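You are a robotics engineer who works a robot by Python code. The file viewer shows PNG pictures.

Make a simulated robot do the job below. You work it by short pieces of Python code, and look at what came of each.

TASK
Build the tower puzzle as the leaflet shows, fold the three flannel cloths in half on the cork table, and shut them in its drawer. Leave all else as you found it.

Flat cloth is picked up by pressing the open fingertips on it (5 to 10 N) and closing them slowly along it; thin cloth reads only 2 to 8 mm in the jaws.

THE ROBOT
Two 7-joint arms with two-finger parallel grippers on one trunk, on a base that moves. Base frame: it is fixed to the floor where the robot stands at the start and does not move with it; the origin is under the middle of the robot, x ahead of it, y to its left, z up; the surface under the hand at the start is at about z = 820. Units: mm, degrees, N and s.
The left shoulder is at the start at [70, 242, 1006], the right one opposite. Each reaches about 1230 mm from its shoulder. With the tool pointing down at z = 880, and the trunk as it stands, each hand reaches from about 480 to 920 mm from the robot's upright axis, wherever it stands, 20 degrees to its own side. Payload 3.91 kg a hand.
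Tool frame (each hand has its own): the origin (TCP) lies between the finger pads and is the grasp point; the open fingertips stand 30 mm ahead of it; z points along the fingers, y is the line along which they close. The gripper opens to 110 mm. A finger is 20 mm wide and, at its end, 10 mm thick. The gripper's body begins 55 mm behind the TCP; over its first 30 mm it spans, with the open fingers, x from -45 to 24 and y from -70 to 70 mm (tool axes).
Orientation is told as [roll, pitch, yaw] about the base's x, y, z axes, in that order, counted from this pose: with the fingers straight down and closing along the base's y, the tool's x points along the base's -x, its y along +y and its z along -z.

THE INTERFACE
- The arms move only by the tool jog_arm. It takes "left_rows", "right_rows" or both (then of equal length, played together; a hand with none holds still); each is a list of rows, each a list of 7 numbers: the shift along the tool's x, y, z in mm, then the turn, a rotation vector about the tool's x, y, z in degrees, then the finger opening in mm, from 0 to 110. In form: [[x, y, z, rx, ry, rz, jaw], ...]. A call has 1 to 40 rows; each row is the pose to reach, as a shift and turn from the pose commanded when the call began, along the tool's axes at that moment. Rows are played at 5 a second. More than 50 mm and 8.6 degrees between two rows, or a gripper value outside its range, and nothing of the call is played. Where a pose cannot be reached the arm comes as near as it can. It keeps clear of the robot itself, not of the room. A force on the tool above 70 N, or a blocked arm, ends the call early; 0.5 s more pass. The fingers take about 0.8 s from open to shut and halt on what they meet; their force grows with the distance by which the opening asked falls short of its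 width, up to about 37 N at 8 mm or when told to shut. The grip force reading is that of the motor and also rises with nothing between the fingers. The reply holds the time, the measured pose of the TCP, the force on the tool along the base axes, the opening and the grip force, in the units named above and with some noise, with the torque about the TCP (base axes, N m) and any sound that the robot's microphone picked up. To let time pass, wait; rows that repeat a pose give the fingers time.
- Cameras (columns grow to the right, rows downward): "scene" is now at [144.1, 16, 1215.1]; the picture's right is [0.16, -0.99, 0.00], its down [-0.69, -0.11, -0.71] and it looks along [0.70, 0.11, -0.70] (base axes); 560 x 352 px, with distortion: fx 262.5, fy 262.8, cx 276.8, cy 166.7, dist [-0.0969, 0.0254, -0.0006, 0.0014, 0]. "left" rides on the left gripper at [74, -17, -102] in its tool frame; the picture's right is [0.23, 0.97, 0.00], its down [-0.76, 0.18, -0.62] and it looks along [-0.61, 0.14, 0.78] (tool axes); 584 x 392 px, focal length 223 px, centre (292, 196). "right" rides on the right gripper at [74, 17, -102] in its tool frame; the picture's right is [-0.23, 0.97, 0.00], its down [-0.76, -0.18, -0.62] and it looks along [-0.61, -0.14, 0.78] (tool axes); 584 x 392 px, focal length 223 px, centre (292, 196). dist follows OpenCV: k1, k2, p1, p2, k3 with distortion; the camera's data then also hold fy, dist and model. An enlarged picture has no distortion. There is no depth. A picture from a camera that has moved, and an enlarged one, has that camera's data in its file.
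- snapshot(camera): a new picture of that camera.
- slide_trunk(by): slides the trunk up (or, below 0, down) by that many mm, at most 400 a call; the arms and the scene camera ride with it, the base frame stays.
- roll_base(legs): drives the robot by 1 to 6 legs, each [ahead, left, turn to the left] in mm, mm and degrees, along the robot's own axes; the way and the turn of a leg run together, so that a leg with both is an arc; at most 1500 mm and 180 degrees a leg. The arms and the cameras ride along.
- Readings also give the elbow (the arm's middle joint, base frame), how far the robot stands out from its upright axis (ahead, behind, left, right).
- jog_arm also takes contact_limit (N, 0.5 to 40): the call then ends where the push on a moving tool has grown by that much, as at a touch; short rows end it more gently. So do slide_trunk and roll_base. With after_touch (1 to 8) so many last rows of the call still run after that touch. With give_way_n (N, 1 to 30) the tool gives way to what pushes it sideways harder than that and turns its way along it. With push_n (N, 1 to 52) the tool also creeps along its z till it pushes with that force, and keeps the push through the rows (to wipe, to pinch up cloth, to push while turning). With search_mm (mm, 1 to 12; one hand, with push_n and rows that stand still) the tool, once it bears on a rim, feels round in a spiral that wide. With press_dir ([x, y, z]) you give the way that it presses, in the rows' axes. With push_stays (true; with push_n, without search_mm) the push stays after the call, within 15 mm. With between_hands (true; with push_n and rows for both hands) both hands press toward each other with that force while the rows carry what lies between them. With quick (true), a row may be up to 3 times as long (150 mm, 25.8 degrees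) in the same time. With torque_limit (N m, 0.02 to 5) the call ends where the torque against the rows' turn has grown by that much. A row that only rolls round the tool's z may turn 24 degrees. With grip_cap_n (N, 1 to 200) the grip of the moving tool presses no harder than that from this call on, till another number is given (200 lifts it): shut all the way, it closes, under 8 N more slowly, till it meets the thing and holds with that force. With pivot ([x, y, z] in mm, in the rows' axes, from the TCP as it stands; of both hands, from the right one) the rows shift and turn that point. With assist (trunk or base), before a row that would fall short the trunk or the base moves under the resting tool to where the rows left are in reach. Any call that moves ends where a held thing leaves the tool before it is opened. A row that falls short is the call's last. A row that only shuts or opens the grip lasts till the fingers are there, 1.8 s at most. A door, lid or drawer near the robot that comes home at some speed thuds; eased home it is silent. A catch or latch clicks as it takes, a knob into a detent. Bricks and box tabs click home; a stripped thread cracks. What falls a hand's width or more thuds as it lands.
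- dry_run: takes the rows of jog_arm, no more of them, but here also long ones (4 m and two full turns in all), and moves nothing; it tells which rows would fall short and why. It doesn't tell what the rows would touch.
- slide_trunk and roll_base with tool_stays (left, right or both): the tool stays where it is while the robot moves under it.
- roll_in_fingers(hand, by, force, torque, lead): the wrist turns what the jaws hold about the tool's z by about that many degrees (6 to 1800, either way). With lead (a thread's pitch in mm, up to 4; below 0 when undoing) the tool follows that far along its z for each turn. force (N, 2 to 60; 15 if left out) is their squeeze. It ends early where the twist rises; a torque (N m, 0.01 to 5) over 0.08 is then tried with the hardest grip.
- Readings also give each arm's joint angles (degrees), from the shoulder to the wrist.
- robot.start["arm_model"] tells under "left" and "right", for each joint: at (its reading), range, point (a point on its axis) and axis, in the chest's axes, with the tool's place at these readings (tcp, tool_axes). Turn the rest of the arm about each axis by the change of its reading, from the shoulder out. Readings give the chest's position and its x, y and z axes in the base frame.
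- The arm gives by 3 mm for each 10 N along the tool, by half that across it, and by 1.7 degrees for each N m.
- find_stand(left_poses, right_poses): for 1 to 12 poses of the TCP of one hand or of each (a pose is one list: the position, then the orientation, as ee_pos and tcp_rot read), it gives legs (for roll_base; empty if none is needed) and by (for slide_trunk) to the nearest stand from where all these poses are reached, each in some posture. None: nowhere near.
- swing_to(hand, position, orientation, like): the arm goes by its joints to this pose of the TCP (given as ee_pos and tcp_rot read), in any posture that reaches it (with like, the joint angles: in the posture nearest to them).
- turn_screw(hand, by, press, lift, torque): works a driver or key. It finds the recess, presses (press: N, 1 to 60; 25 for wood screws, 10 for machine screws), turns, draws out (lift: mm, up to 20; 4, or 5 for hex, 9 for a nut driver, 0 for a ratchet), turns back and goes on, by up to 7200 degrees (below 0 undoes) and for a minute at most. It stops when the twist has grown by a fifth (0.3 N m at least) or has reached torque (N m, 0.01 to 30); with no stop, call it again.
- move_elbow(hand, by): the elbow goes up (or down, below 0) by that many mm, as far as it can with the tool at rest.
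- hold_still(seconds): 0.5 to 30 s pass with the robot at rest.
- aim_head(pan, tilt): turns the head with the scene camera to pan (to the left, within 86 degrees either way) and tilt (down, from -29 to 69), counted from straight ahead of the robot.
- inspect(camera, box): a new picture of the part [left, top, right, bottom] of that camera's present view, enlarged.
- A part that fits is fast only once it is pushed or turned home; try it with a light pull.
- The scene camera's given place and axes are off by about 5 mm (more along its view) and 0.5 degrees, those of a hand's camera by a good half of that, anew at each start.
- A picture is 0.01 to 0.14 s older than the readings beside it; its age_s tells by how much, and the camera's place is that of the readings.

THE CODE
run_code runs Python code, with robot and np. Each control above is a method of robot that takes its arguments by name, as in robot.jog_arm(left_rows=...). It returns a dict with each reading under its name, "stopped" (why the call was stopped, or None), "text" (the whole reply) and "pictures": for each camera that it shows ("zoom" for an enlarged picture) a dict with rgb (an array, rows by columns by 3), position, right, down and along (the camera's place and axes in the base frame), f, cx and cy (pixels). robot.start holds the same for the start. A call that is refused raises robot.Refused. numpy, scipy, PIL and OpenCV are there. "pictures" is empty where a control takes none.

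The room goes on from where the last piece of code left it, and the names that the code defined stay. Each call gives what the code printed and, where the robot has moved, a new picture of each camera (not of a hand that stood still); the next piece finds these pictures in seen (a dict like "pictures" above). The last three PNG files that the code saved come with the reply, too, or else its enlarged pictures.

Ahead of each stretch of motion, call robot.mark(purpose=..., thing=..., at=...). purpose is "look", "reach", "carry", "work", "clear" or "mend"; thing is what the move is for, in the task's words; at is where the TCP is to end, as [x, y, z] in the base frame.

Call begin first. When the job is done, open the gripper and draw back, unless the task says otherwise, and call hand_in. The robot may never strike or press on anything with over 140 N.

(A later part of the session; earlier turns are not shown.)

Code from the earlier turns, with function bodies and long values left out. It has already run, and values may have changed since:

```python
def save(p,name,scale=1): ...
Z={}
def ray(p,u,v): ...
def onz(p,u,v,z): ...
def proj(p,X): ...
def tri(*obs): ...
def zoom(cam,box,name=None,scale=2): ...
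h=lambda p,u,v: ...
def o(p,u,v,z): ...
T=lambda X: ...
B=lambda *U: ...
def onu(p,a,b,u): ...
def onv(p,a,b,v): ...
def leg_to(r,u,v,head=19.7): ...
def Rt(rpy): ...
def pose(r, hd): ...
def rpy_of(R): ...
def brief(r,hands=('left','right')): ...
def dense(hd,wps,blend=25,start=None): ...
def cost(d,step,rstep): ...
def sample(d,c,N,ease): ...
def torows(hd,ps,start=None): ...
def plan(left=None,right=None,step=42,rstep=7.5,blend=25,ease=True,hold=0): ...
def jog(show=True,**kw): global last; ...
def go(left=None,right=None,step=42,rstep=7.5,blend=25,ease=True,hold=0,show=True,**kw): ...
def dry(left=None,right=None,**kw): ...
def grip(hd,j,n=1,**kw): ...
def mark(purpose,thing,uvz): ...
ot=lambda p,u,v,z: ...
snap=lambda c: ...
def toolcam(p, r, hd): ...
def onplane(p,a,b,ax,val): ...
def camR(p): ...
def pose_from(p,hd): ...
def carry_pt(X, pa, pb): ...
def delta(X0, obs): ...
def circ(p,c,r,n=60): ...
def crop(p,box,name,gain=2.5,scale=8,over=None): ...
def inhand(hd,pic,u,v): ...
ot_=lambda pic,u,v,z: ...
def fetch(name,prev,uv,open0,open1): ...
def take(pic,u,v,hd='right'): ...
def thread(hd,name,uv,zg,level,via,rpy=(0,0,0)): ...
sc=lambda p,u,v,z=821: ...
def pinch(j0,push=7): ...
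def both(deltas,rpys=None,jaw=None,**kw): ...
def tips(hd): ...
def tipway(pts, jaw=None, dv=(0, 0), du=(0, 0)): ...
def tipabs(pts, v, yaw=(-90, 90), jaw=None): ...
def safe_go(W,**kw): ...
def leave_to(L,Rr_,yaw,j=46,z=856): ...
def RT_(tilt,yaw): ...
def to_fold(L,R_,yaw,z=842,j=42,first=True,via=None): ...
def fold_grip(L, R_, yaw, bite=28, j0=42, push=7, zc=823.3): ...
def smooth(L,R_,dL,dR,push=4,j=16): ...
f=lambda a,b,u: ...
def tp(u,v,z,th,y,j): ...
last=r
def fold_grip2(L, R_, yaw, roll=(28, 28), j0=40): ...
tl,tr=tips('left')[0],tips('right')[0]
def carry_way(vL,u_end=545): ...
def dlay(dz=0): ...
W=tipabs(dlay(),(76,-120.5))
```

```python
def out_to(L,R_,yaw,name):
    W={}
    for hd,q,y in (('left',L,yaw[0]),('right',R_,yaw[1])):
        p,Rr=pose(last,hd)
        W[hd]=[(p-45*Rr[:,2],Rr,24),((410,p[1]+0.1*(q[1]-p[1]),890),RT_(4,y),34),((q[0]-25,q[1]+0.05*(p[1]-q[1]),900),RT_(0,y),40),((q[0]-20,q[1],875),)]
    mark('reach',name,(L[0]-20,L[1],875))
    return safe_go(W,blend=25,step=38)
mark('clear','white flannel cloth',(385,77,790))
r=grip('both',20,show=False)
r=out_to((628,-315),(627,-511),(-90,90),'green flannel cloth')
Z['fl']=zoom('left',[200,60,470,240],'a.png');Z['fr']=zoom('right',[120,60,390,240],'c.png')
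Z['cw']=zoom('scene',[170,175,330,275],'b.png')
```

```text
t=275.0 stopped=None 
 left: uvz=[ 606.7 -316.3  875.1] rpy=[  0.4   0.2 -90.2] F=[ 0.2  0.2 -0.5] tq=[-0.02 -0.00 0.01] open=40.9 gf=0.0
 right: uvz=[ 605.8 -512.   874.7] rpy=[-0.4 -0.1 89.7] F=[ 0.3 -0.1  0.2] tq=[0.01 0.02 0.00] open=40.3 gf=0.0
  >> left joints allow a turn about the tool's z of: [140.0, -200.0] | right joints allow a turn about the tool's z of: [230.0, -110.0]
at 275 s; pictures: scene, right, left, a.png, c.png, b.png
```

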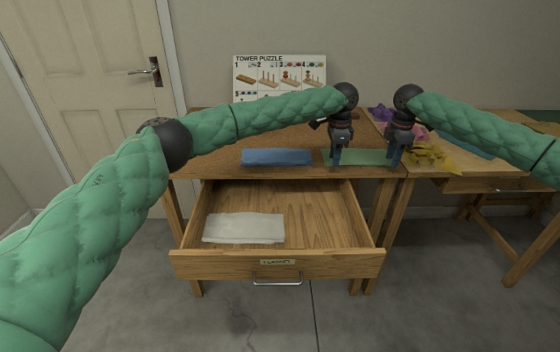

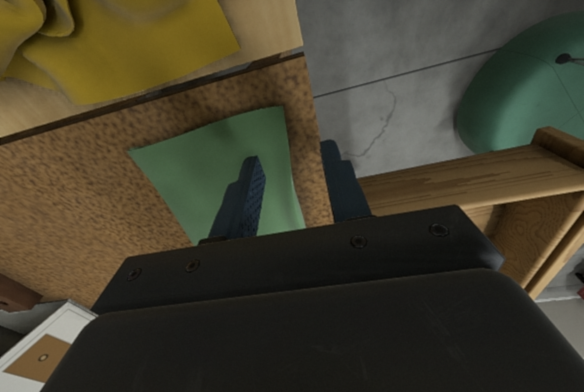

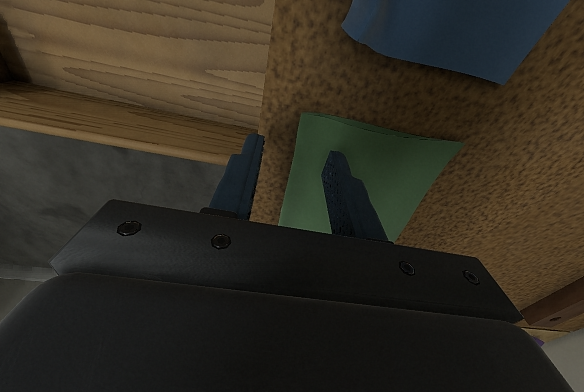

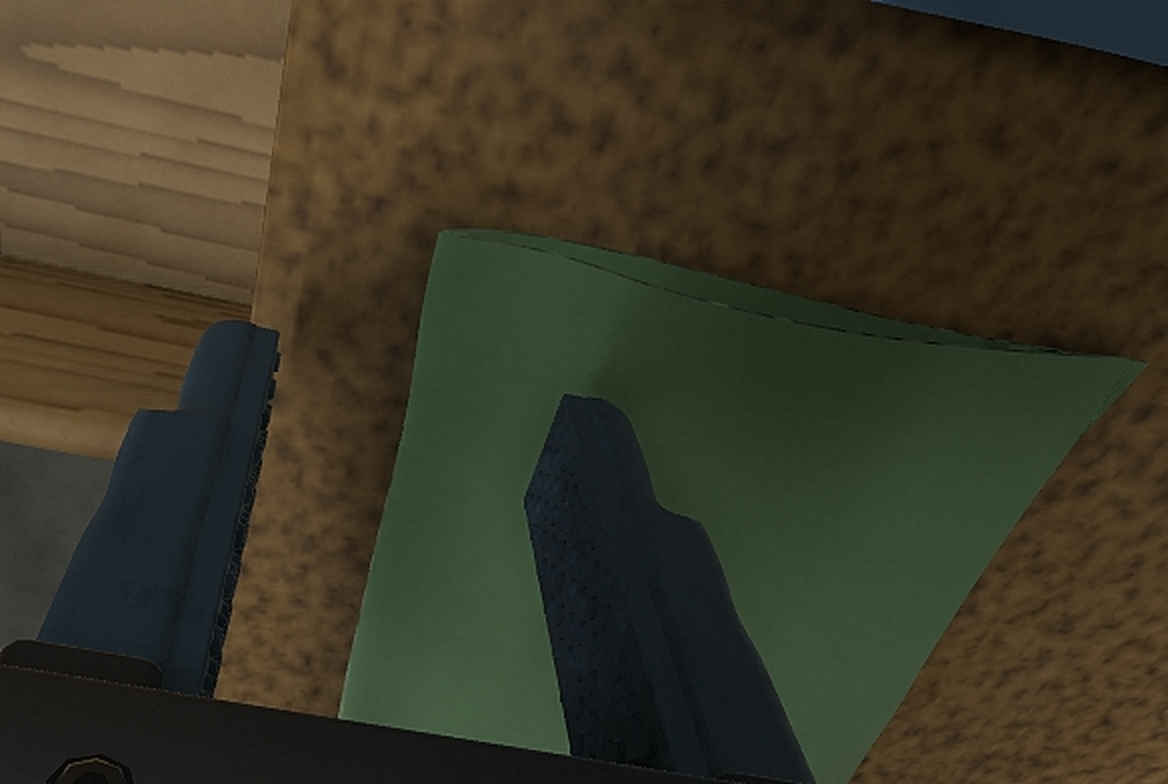

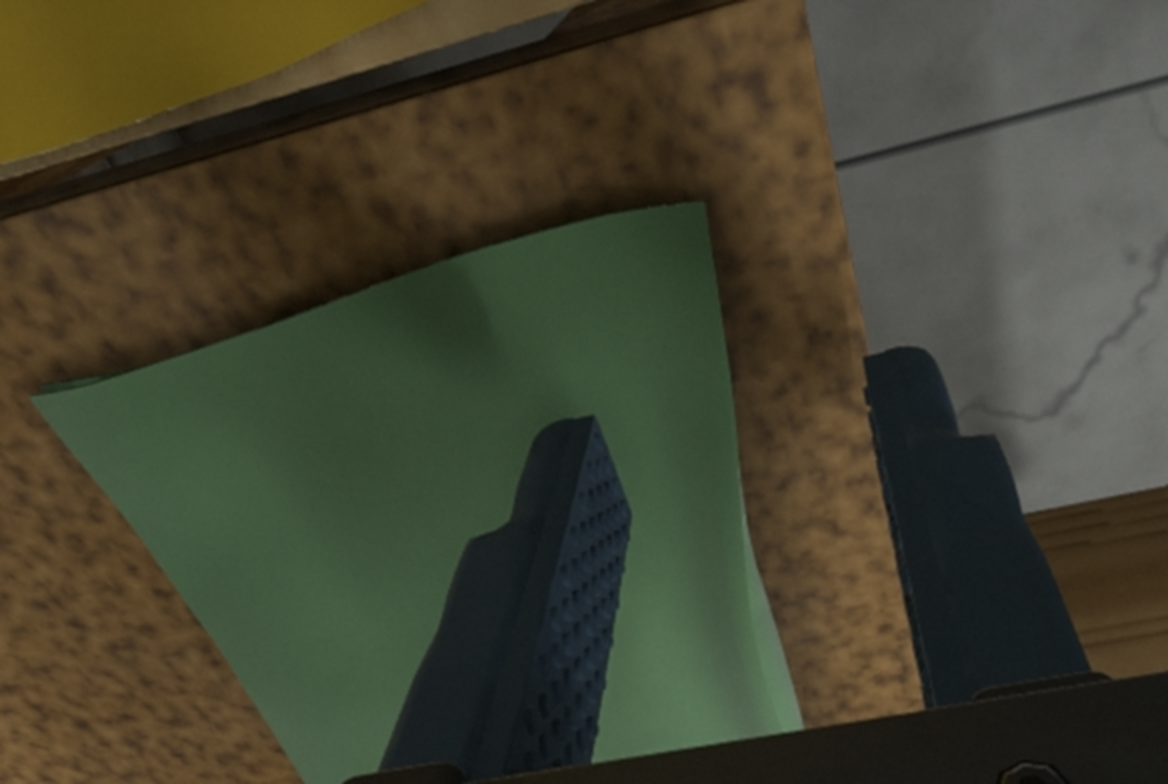

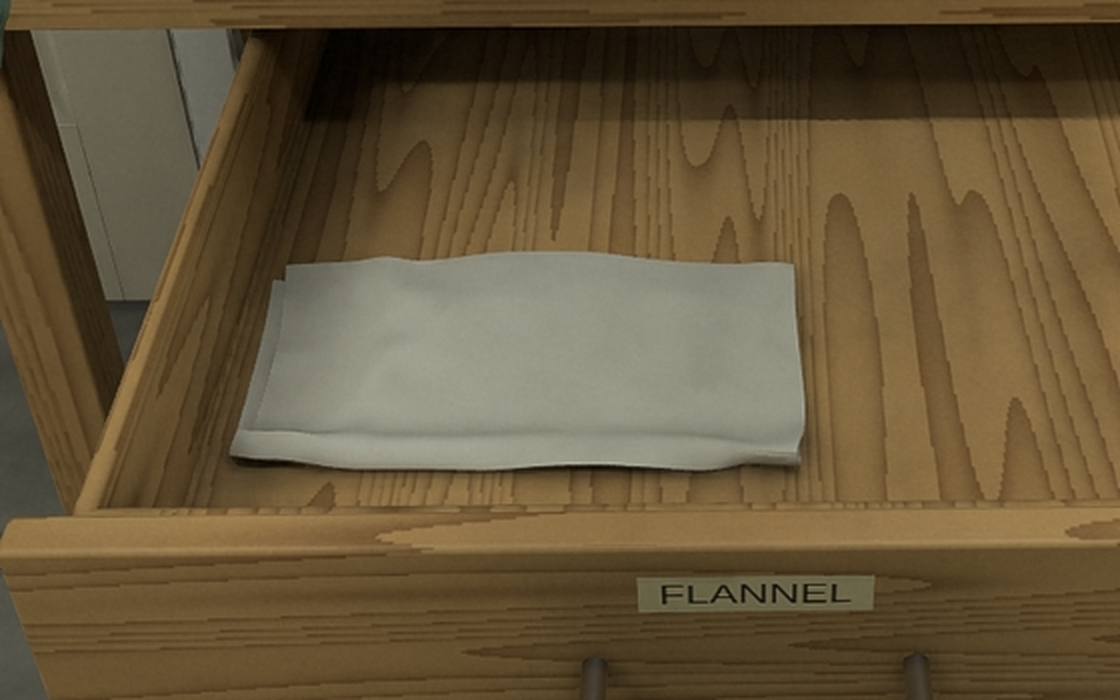

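```python
print('white in drawer',[sc('cw',*q,706) for q in ((286,265),(273,280),(794,263),(800,462),(231,455))])
eL=ot('fl',1045,490,824);eR=ot('fr',125,520,824)
print('L fold',ot('fl',410,380,826),'edge',eL,'R fold',ot('fr',733,400,826),'edge',eR)
mark('reach','green flannel cloth',(636,-315,852))
r=fold_grip2((eL[0]-1-103,-315),(eR[0]-103,-511),(-90,90),roll=(28,28))
Z['fl']=zoom('left',[200,60,470,240],'a.png');Z['fr']=zoom('right',[120,60,390,240],'c.png')
```

```text
white in drawer [array([506.9, 100.3, 706. ]), array([496.6, 104.3, 706. ]), array([ 508.2, -147.1,  706. ]), array([ 386.8, -147.6,  706. ]), array([390.5,  98.2, 706. ])]
L fold [ 608.3 -314.5  826. ] edge [ 730.5 -311.   824. ] R fold [ 608.4 -508.5  826. ] edge [ 729.4 -509.7  824. ]
t=279.5 stopped=None 
 left: uvz=[ 631.  -314.9  851.7] rpy=[  7.2   0.1 -90.1] F=[-1.5  0.2  6.1] tq=[0.03 0.11 0.03] open=8.1 gf=37.0
 right: uvz=[ 630.3 -510.7  852.2] rpy=[-6.9  0.1 89.8] F=[-0.1  0.8  5.3] tq=[0.01 0.06 -0.01] open=8.7 gf=27.7
  >> left joints allow a turn about the tool's z of: [140.0, -200.0] | right joints allow a turn about the tool's z of: [230.0, -110.0]
at 280 s; pictures: scene, right, left, a.png, c.png
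```

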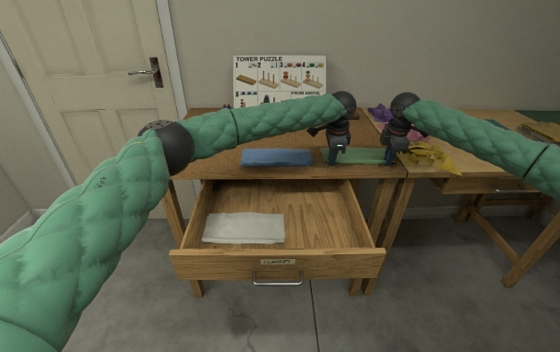

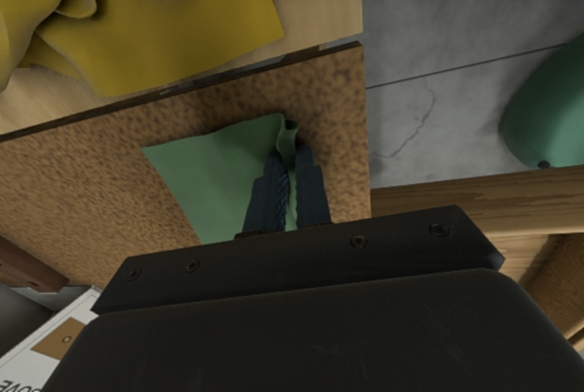

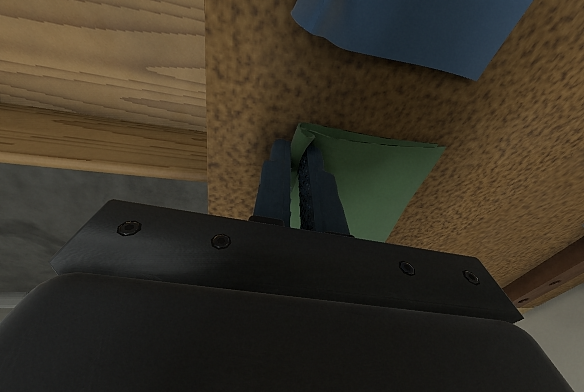

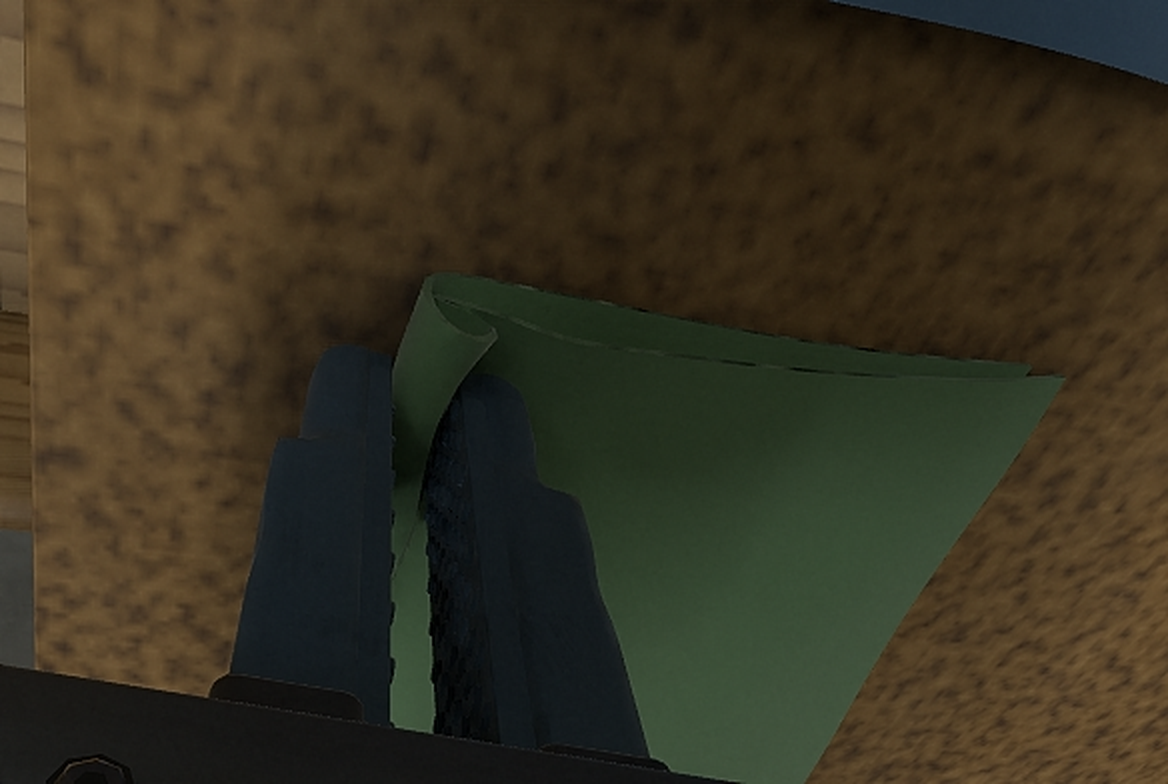

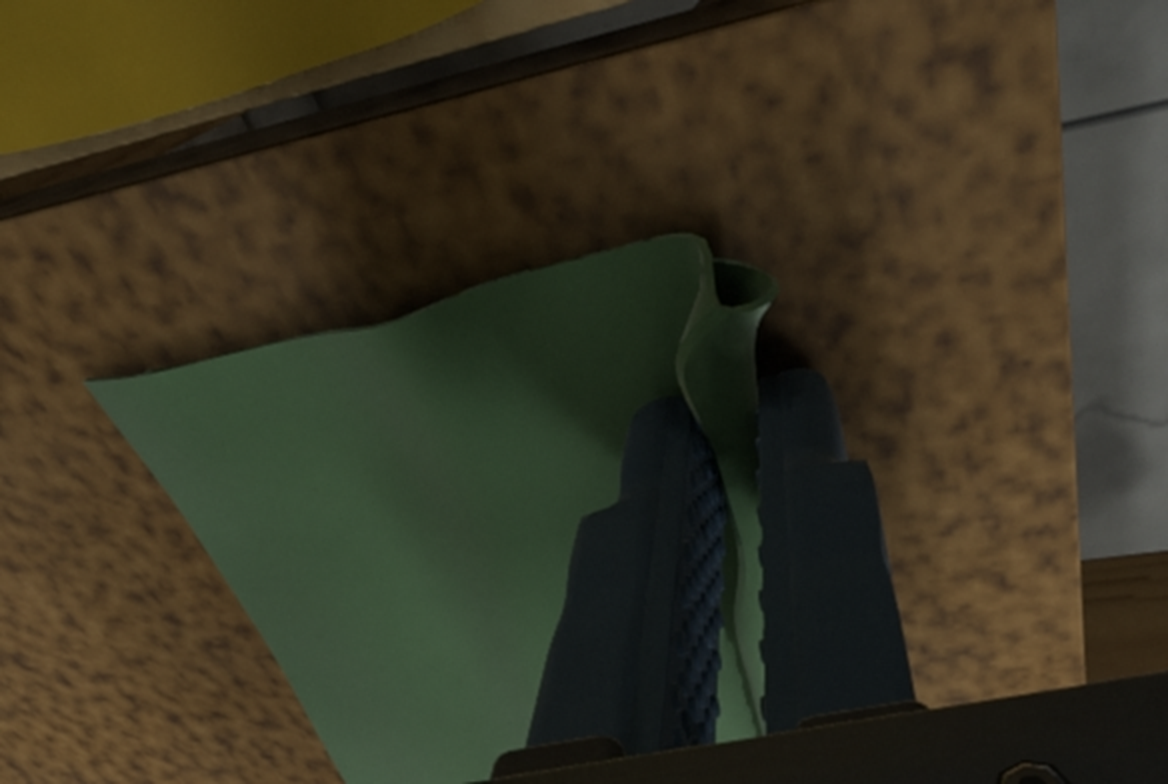

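```python
W,VV=carry_way(-126);print(VV)
mark('carry','green flannel cloth',(397,-126,749))
r=safe_go(W,step=22,blend=30)
Z['fl']=zoom('left',[170,30,430,220],'a.png');Z['fr']=zoom('right',[160,30,420,220],'c.png')
Z['cw']=zoom('scene',[230,130,390,230],'b.png')
```

```text
(-126, np.float64(-321.85883640814404))
t=284.0 stopped=None 
 left: uvz=[ 545.1 -125.5  907.2] rpy=[ -0.1   0.  -90. ] F=[ 0.3 -1.  -0.3] tq=[0.00 0.03 0.01] open=7.8 gf=35.8
 right: uvz=[ 544.8 -321.6  907.3] rpy=[ 0.1  0.  90. ] F=[0.1 0.9 0.2] tq=[0.00 0.00 0.00] open=8.4 gf=25.7
  >> left joints allow a turn about the tool's z of: [140.0, -200.0] | right joints allow a turn about the tool's z of: [210.0, -130.0]
at 284 s; pictures: scene, right, left, a.png, c.png, b.png
```

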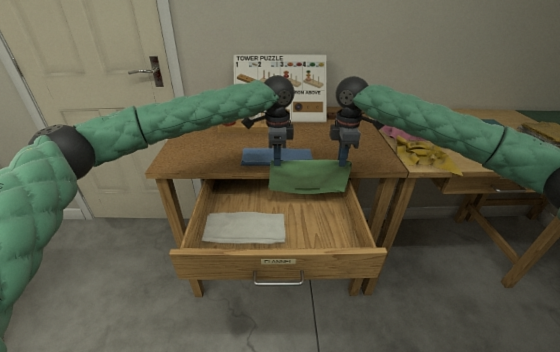

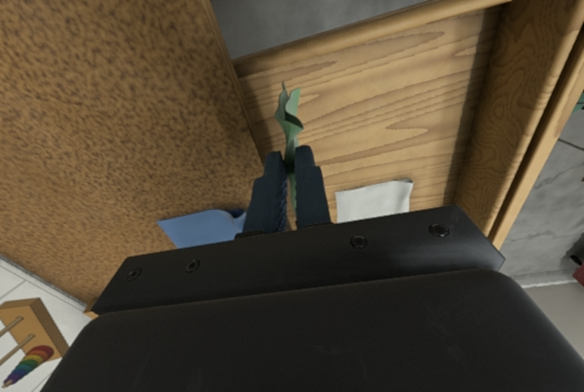

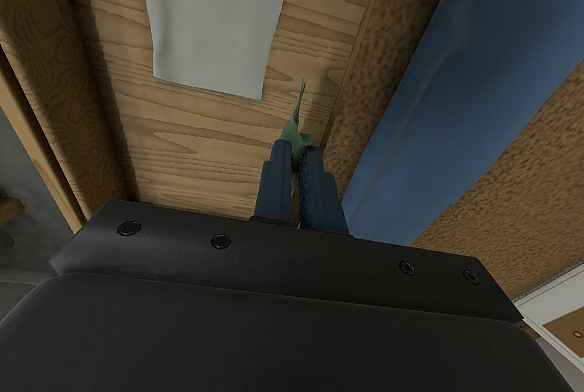

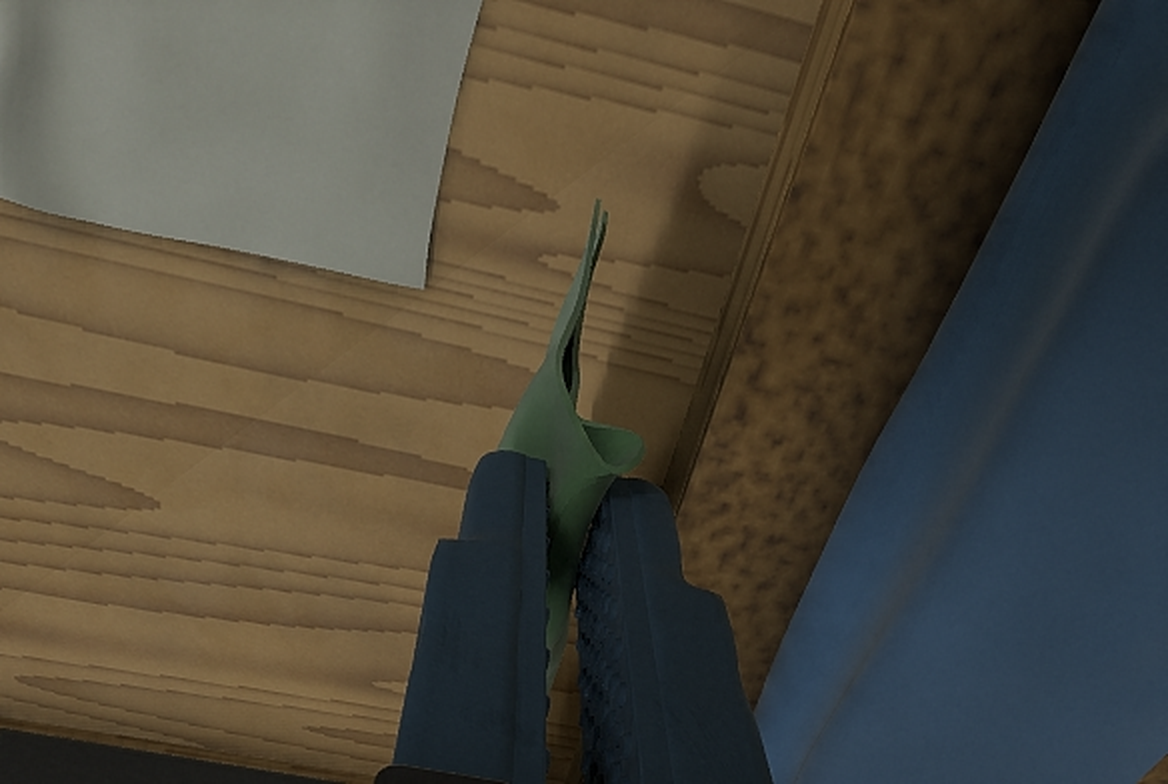

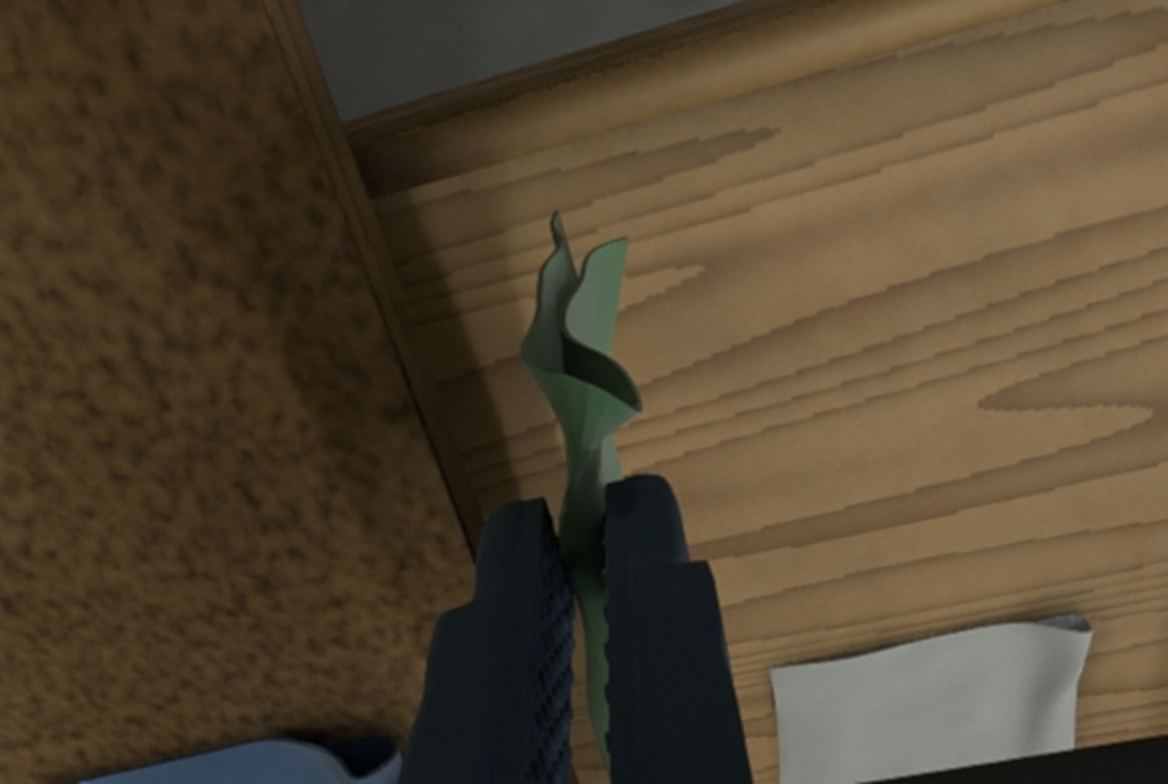

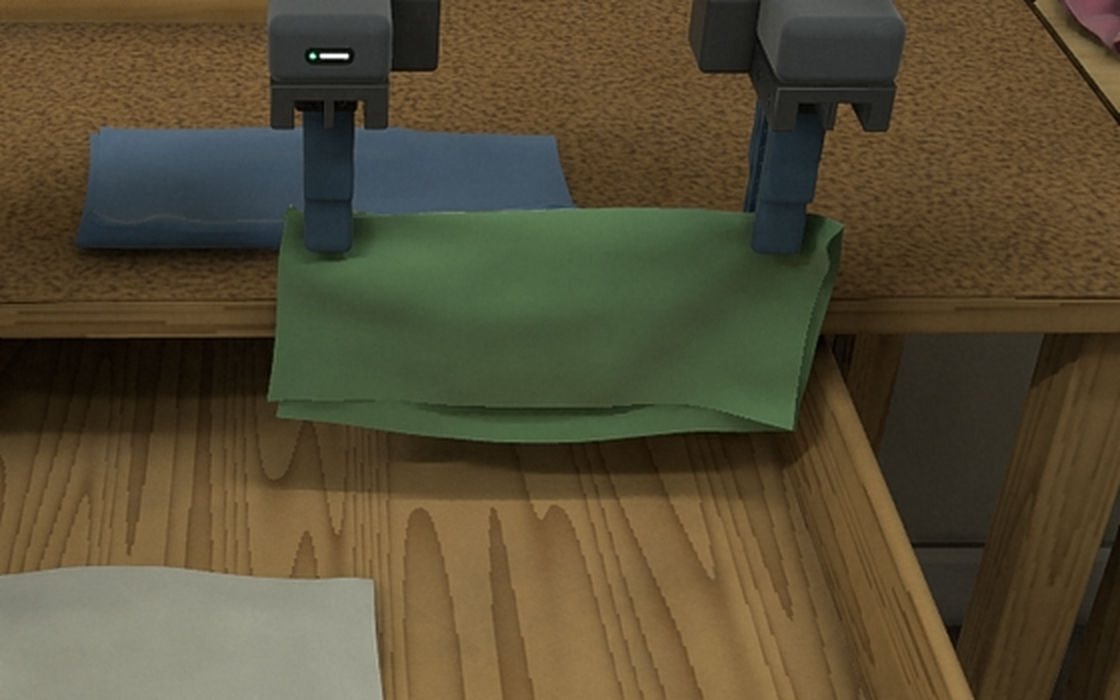

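```python
W=tipabs([(551,832,0),(522,815,3),(485,796,7),(445,762,11),(417,732,14),(405,719,15)],(-124,-320))
r=safe_go(W,step=15,blend=12)
Z['fl']=zoom('left',[230,60,500,240],'a.png')
Z['cw']=zoom('scene',[230,165,390,265],'b.png')
```

```text
t=288.3 stopped=None 
 left: uvz=[ 396.9 -124.4  747.6] rpy=[ 15.    0.1 -89.9] F=[ 0.2 -0.8 -0.2] tq=[-0.03 0.02 0.01] open=7.8 gf=36.1
 right: uvz=[ 397.7 -320.7  747.8] rpy=[-14.9  -0.1  90.1] F=[ 0.   0.9 -0.2] tq=[0.00 -0.02 0.01] open=8.4 gf=25.6
  >> left joints allow a turn about the tool's z of: [180.0, -200.0] | right joints allow a turn about the tool's z of: [220.0, -160.0]
at 288 s; pictures: scene, right, left, a.png, b.png
```

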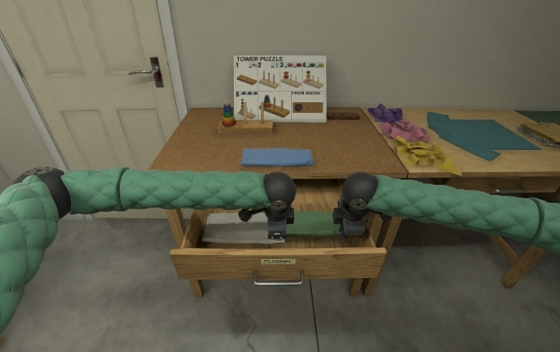

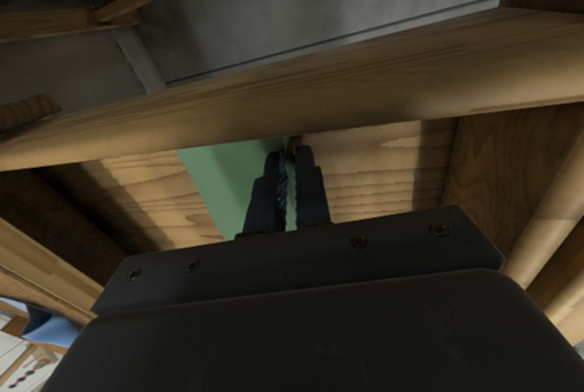

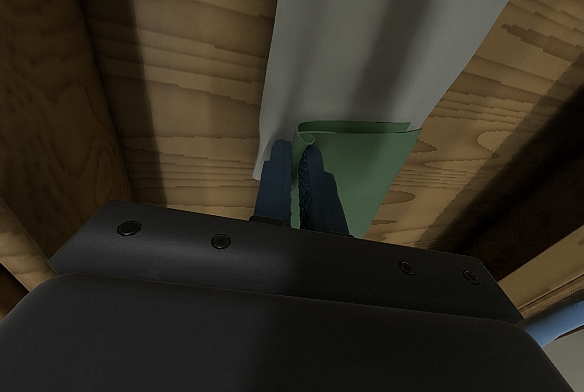

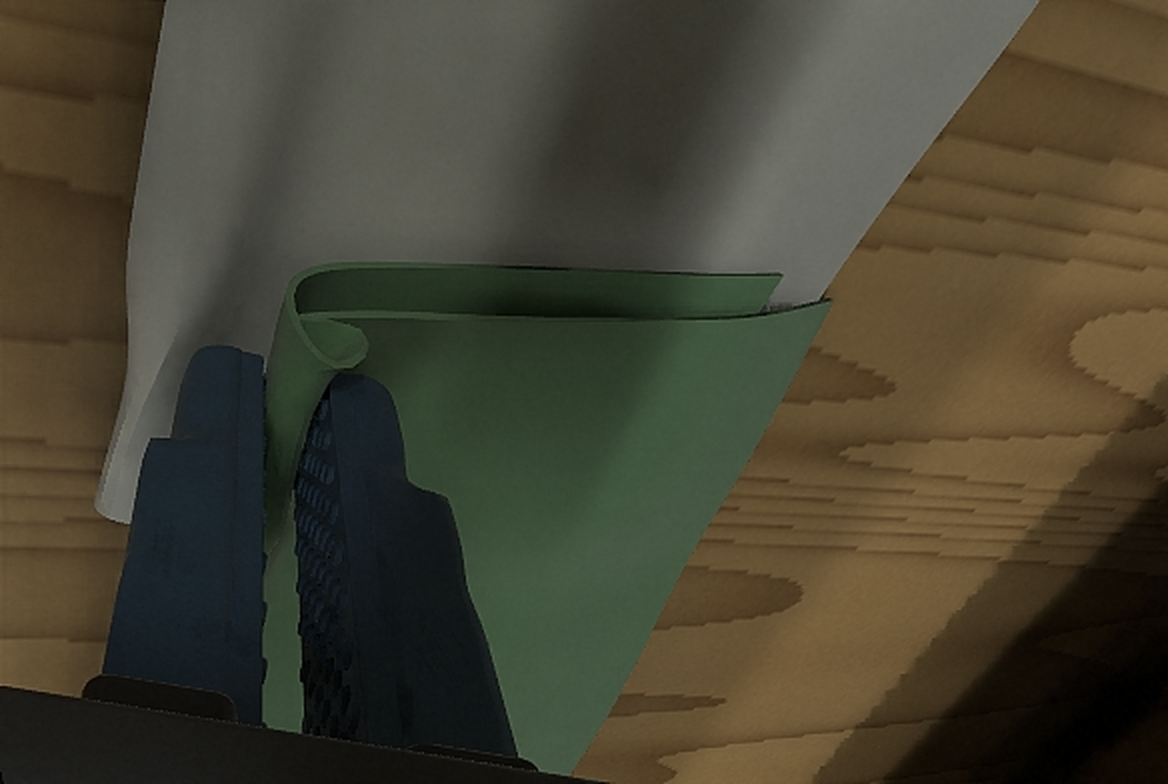

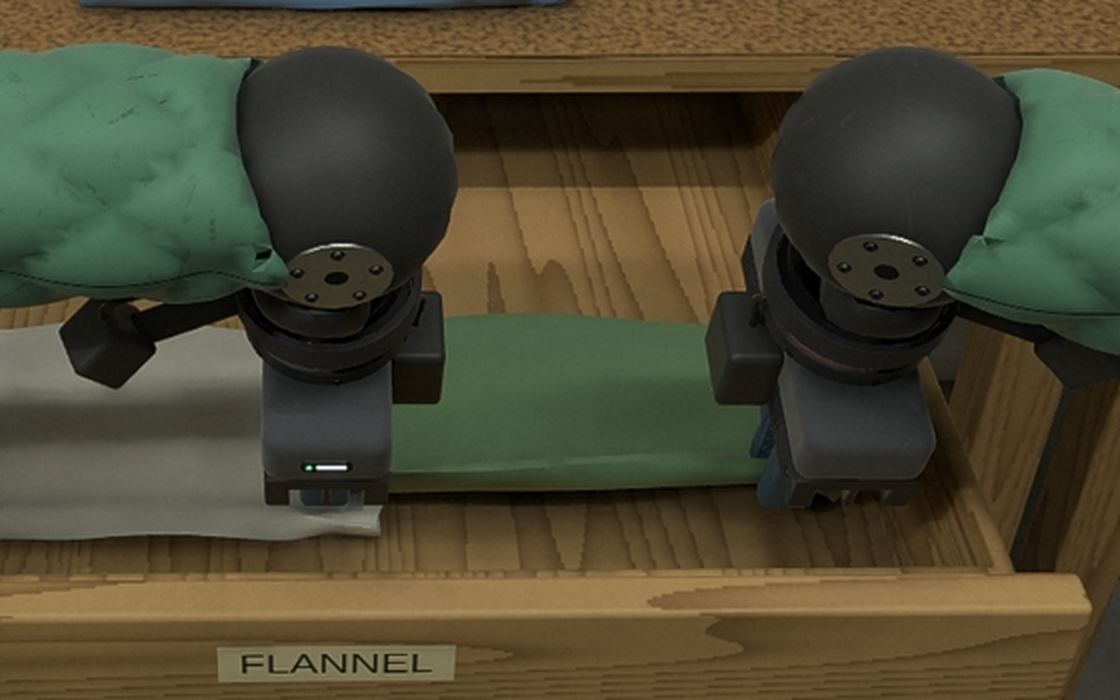

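```python
print(tips('left'),tips('right'))
Z['s']=zoom('scene',[170,150,400,290],'a.png')
```

```text
(array([ 404.7, -124.3,  718.6]), array([[-0. ,  1. ,  0.3],
       [ 1. ,  0. ,  0. ],
       [ 0. ,  0.3, -1. ]])) (array([ 405.4, -320.7,  718.8]), array([[ 0. , -1. ,  0.3],
       [-1. , -0. ,  0. ],
       [-0. , -0.3, -1. ]]))
at 288 s; pictures: a.png
```

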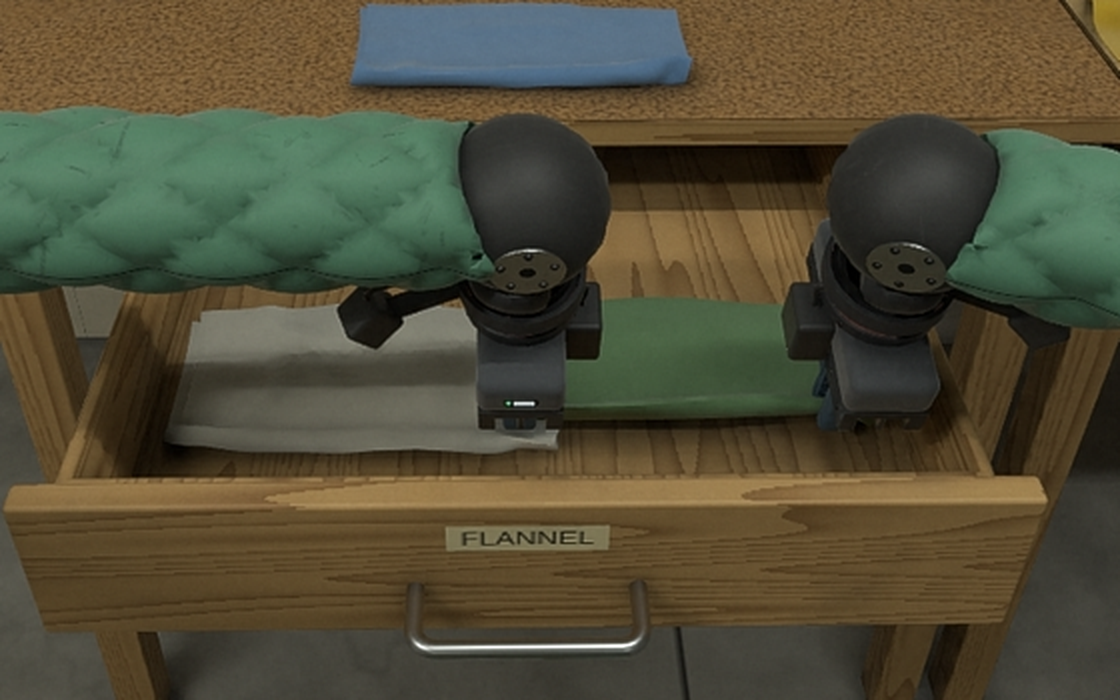

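```python
mark('clear','green flannel cloth',(385,-124,791))
grip('both',20)
out_to((631,-26),(625,-220),(-91.5,88.5),'blue flannel cloth')
Z['s']=zoom('scene',[170,175,390,275],'a.png')
Z['fl']=zoom('left',[200,60,470,240],'b.png')
Z['fr']=zoom('right',[120,60,390,240],'c.png')
```

```text
t=288.9 stopped=None 
 left: uvz=[ 396.8 -123.7  747.4] rpy=[ 14.9  -0.3 -89.9] F=[0.2 0.  0. ] tq=[0.02 0.02 0.01] open=20.0 gf=0.0
 right: uvz=[ 397.4 -321.6  748.2] rpy=[-15.3  -0.2  90.1] F=[-0.2 -0.  -0.2] tq=[-0.01 -0.05 0.00] open=20.3 gf=0.0
  >> left joints allow a turn about the tool's z of: [180.0, -200.0] | right joints allow a turn about the tool's z of: [220.0, -160.0]
t=292.3 stopped=None 
 left: uvz=[611.7 -27.5 875.8] rpy=[  0.1   0.1 -91.7] F=[ 0.1  0.2 -0.3] tq=[-0.03 -0.01 0.01] open=39.1 gf=0.1
 right: uvz=[ 605.5 -219.1  872.9] rpy=[ 0.3  0.4 88.6] F=[0.4 0.1 0.3] tq=[-0.01 0.05 0.00] open=39.4 gf=0.0
  >> left joints allow a turn about the tool's z of: [130.0, -210.0] | right joints allow a turn about the tool's z of: [210.0, -130.0]
at 292 s; pictures: scene, right, left, a.png, b.png, c.png
```

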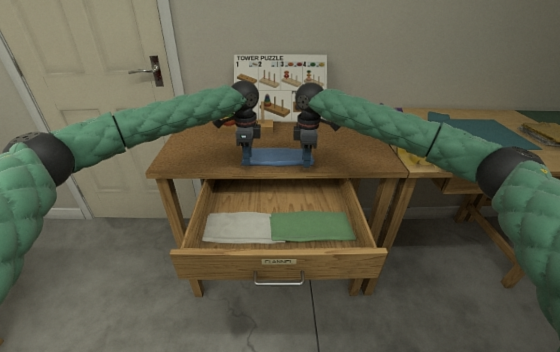

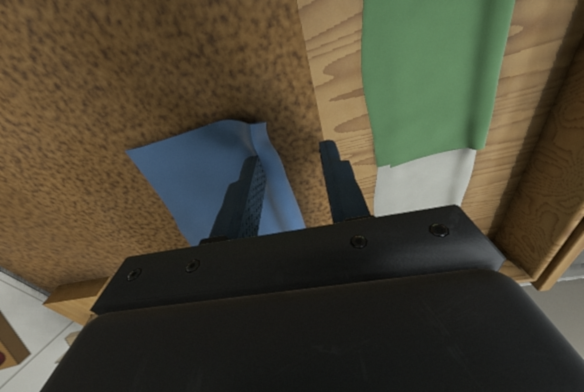

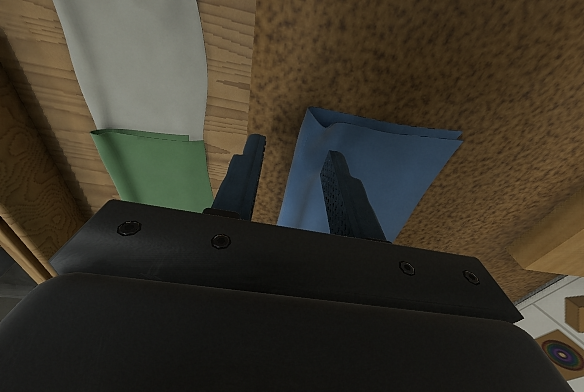

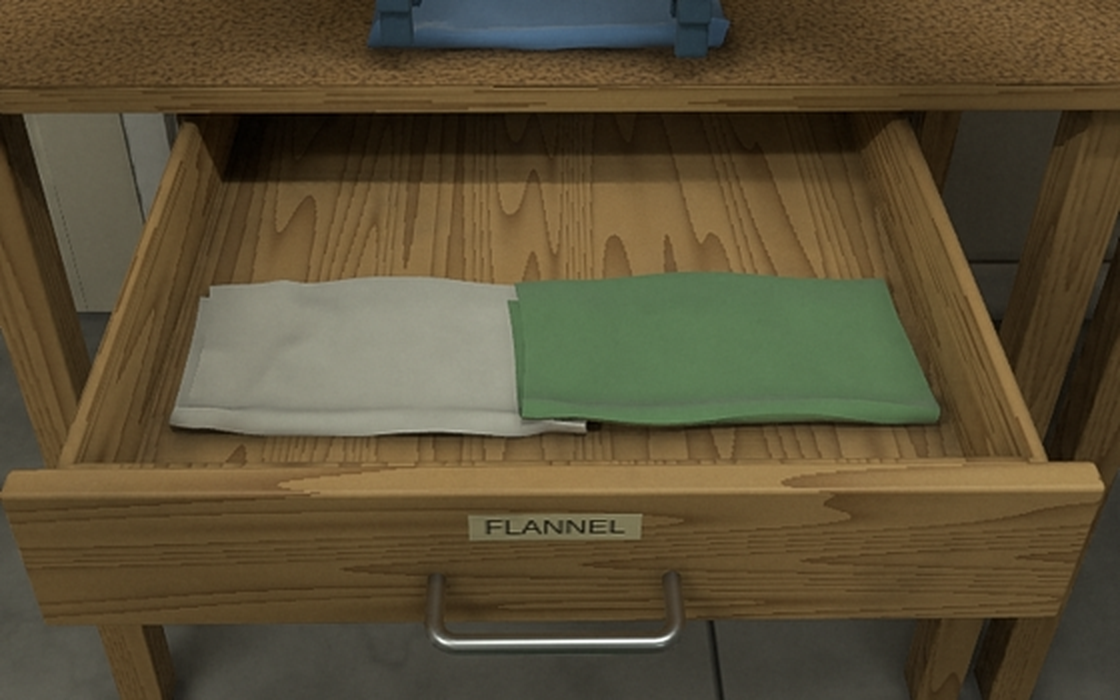

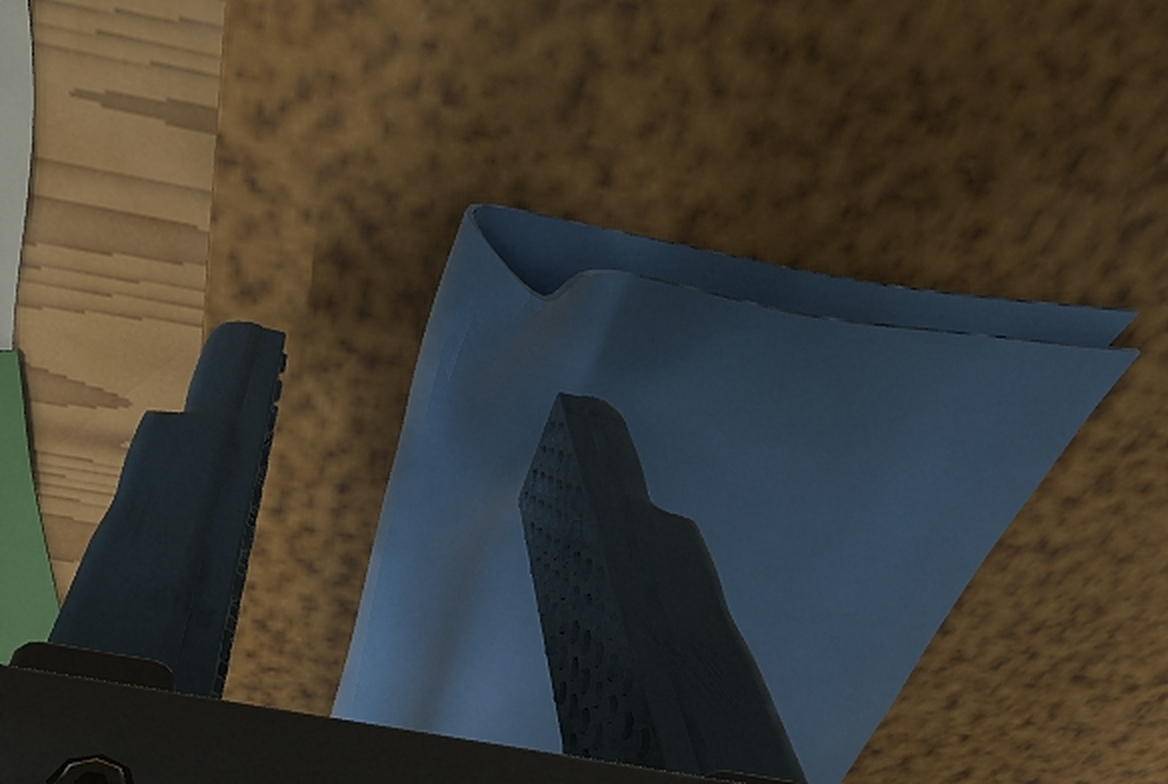

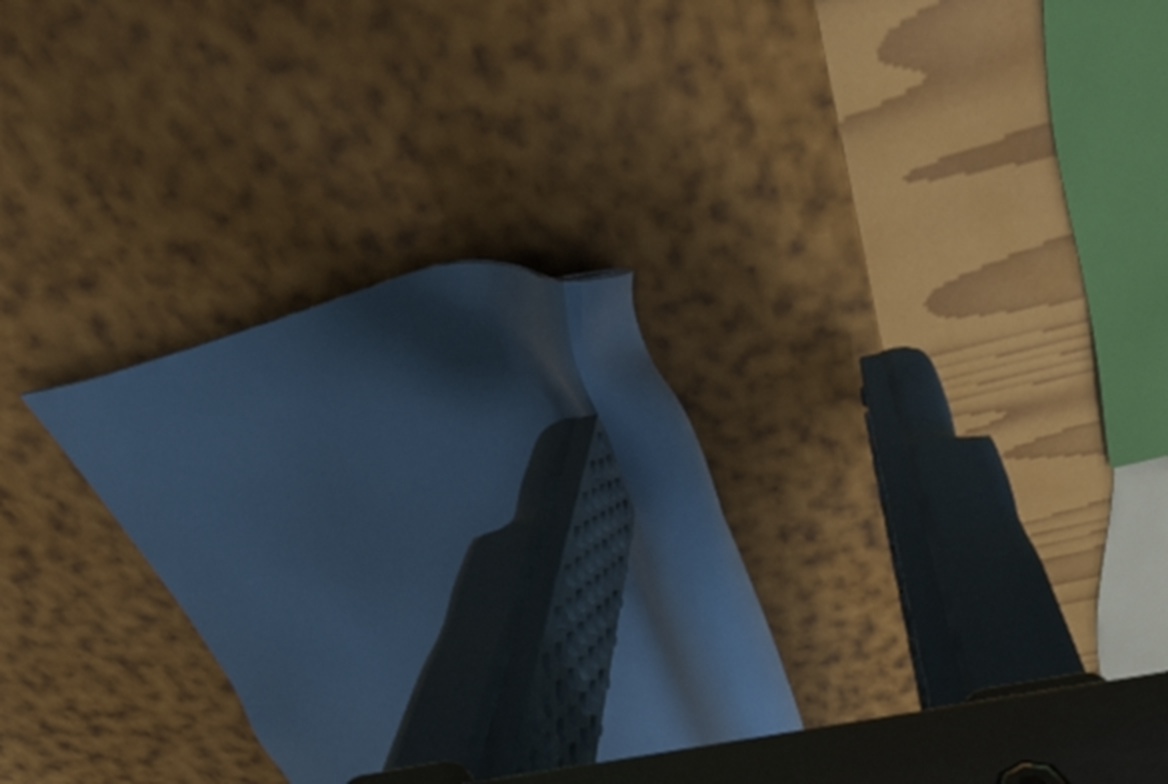

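```python
for k,pts in (('fl',[(1139,351,824),(1137,312,821),(990,555,824),(850,775,824),(473,207,822),(473,207,826),(547,297,832),(600,272,832),(400,430,826),(335,715,826)]),
              ('fr',[(24,397,824),(130,540,824),(280,770,824),(632,272,826),(632,272,832),(565,281,826),(470,262,832),(690,420,826),(800,720,826)])):
    for U,V,z in pts: print(k,U,V,z,ot(k,U,V,z).round(1))
for U,V,z in [(210,287,706),(200,298,704),(172,425,706),(588,432,706),(515,285,708),(510,302,706),(523,418,708),(886,281,706),(940,415,706),(700,272,706),(720,424,706)]:
    print(sc('s',U,V,z).round(0))
```

```text
fl 1139 351 824 [734.2   2.7 824. ]
fl 1137 312 821 [731.8   8.  821. ]
fl 990 555 824 [734.1 -41.4 824. ]
fl 850 775 824 [ 738.8 -107.6  824. ]
fl 473 207 822 [617.2   2.7 822. ]
fl 473 207 826 [616.6   3.8 826. ]
fl 547 297 832 [630.5  -5.4 832. ]
fl 600 272 832 [637.3  -0.  832. ]
fl 400 430 826 [613.4 -36.2 826. ]
fl 335 715 826 [ 613.6 -109.8  826. ]
fr 24 397 824 [ 726.4 -247.6  824. ]
fr 130 540 824 [ 727.7 -216.8  824. ]
fr 280 770 824 [ 735.2 -150.7  824. ]
fr 632 272 826 [ 617.2 -242.5  826. ]
fr 632 272 832 [ 616.  -244.5  832. ]
fr 565 281 826 [ 627.9 -243.8  826. ]
fr 470 262 832 [ 639. -252.  832.]
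fr 690 420 826 [ 615.7 -215.3  826. ]
fr 800 720 826 [ 613.2 -138.   826. ]
[506. 100. 706.]
[498. 105. 704.]
[390.  97. 706.]
[ 386. -149.  706.]
[ 507. -103.  708.]
[ 493. -100.  706.]
[ 395. -110.  708.]
[ 513. -351.  706.]
[ 399. -359.  706.]
[ 522. -228.  706.]
[ 392. -227.  706.]
at 292 s; pictures: none, as the robot has not moved
```

```python
mark('reach','blue flannel cloth',(635,-26,851))
fold_grip2((631,-26),(624.5,-220),(-91.5,88.5),roll=(23,25))
Z['fl']=zoom('left',[200,60,470,240],'b.png')
Z['fr']=zoom('right',[120,60,390,240],'c.png')
Z['s']=zoom('scene',[220,125,340,185],'a.png')
```

```text
t=296.8 stopped=None 
 left: uvz=[629.7 -26.2 851.6] rpy=[  6.7   0.2 -91.2] F=[-3.   1.   6.3] tq=[0.03 0.05 0.04] open=7.2 gf=37.3
 right: uvz=[ 625.7 -218.9  853. ] rpy=[-7.1 -0.3 88.2] F=[-0.7  1.3  8.6] tq=[0.01 -0.03 -0.07] open=2.3 gf=36.7
  >> left joints allow a turn about the tool's z of: [130.0, -210.0] | right joints allow a turn about the tool's z of: [220.0, -130.0]
at 297 s; pictures: scene, right, left, b.png, c.png, a.png
```

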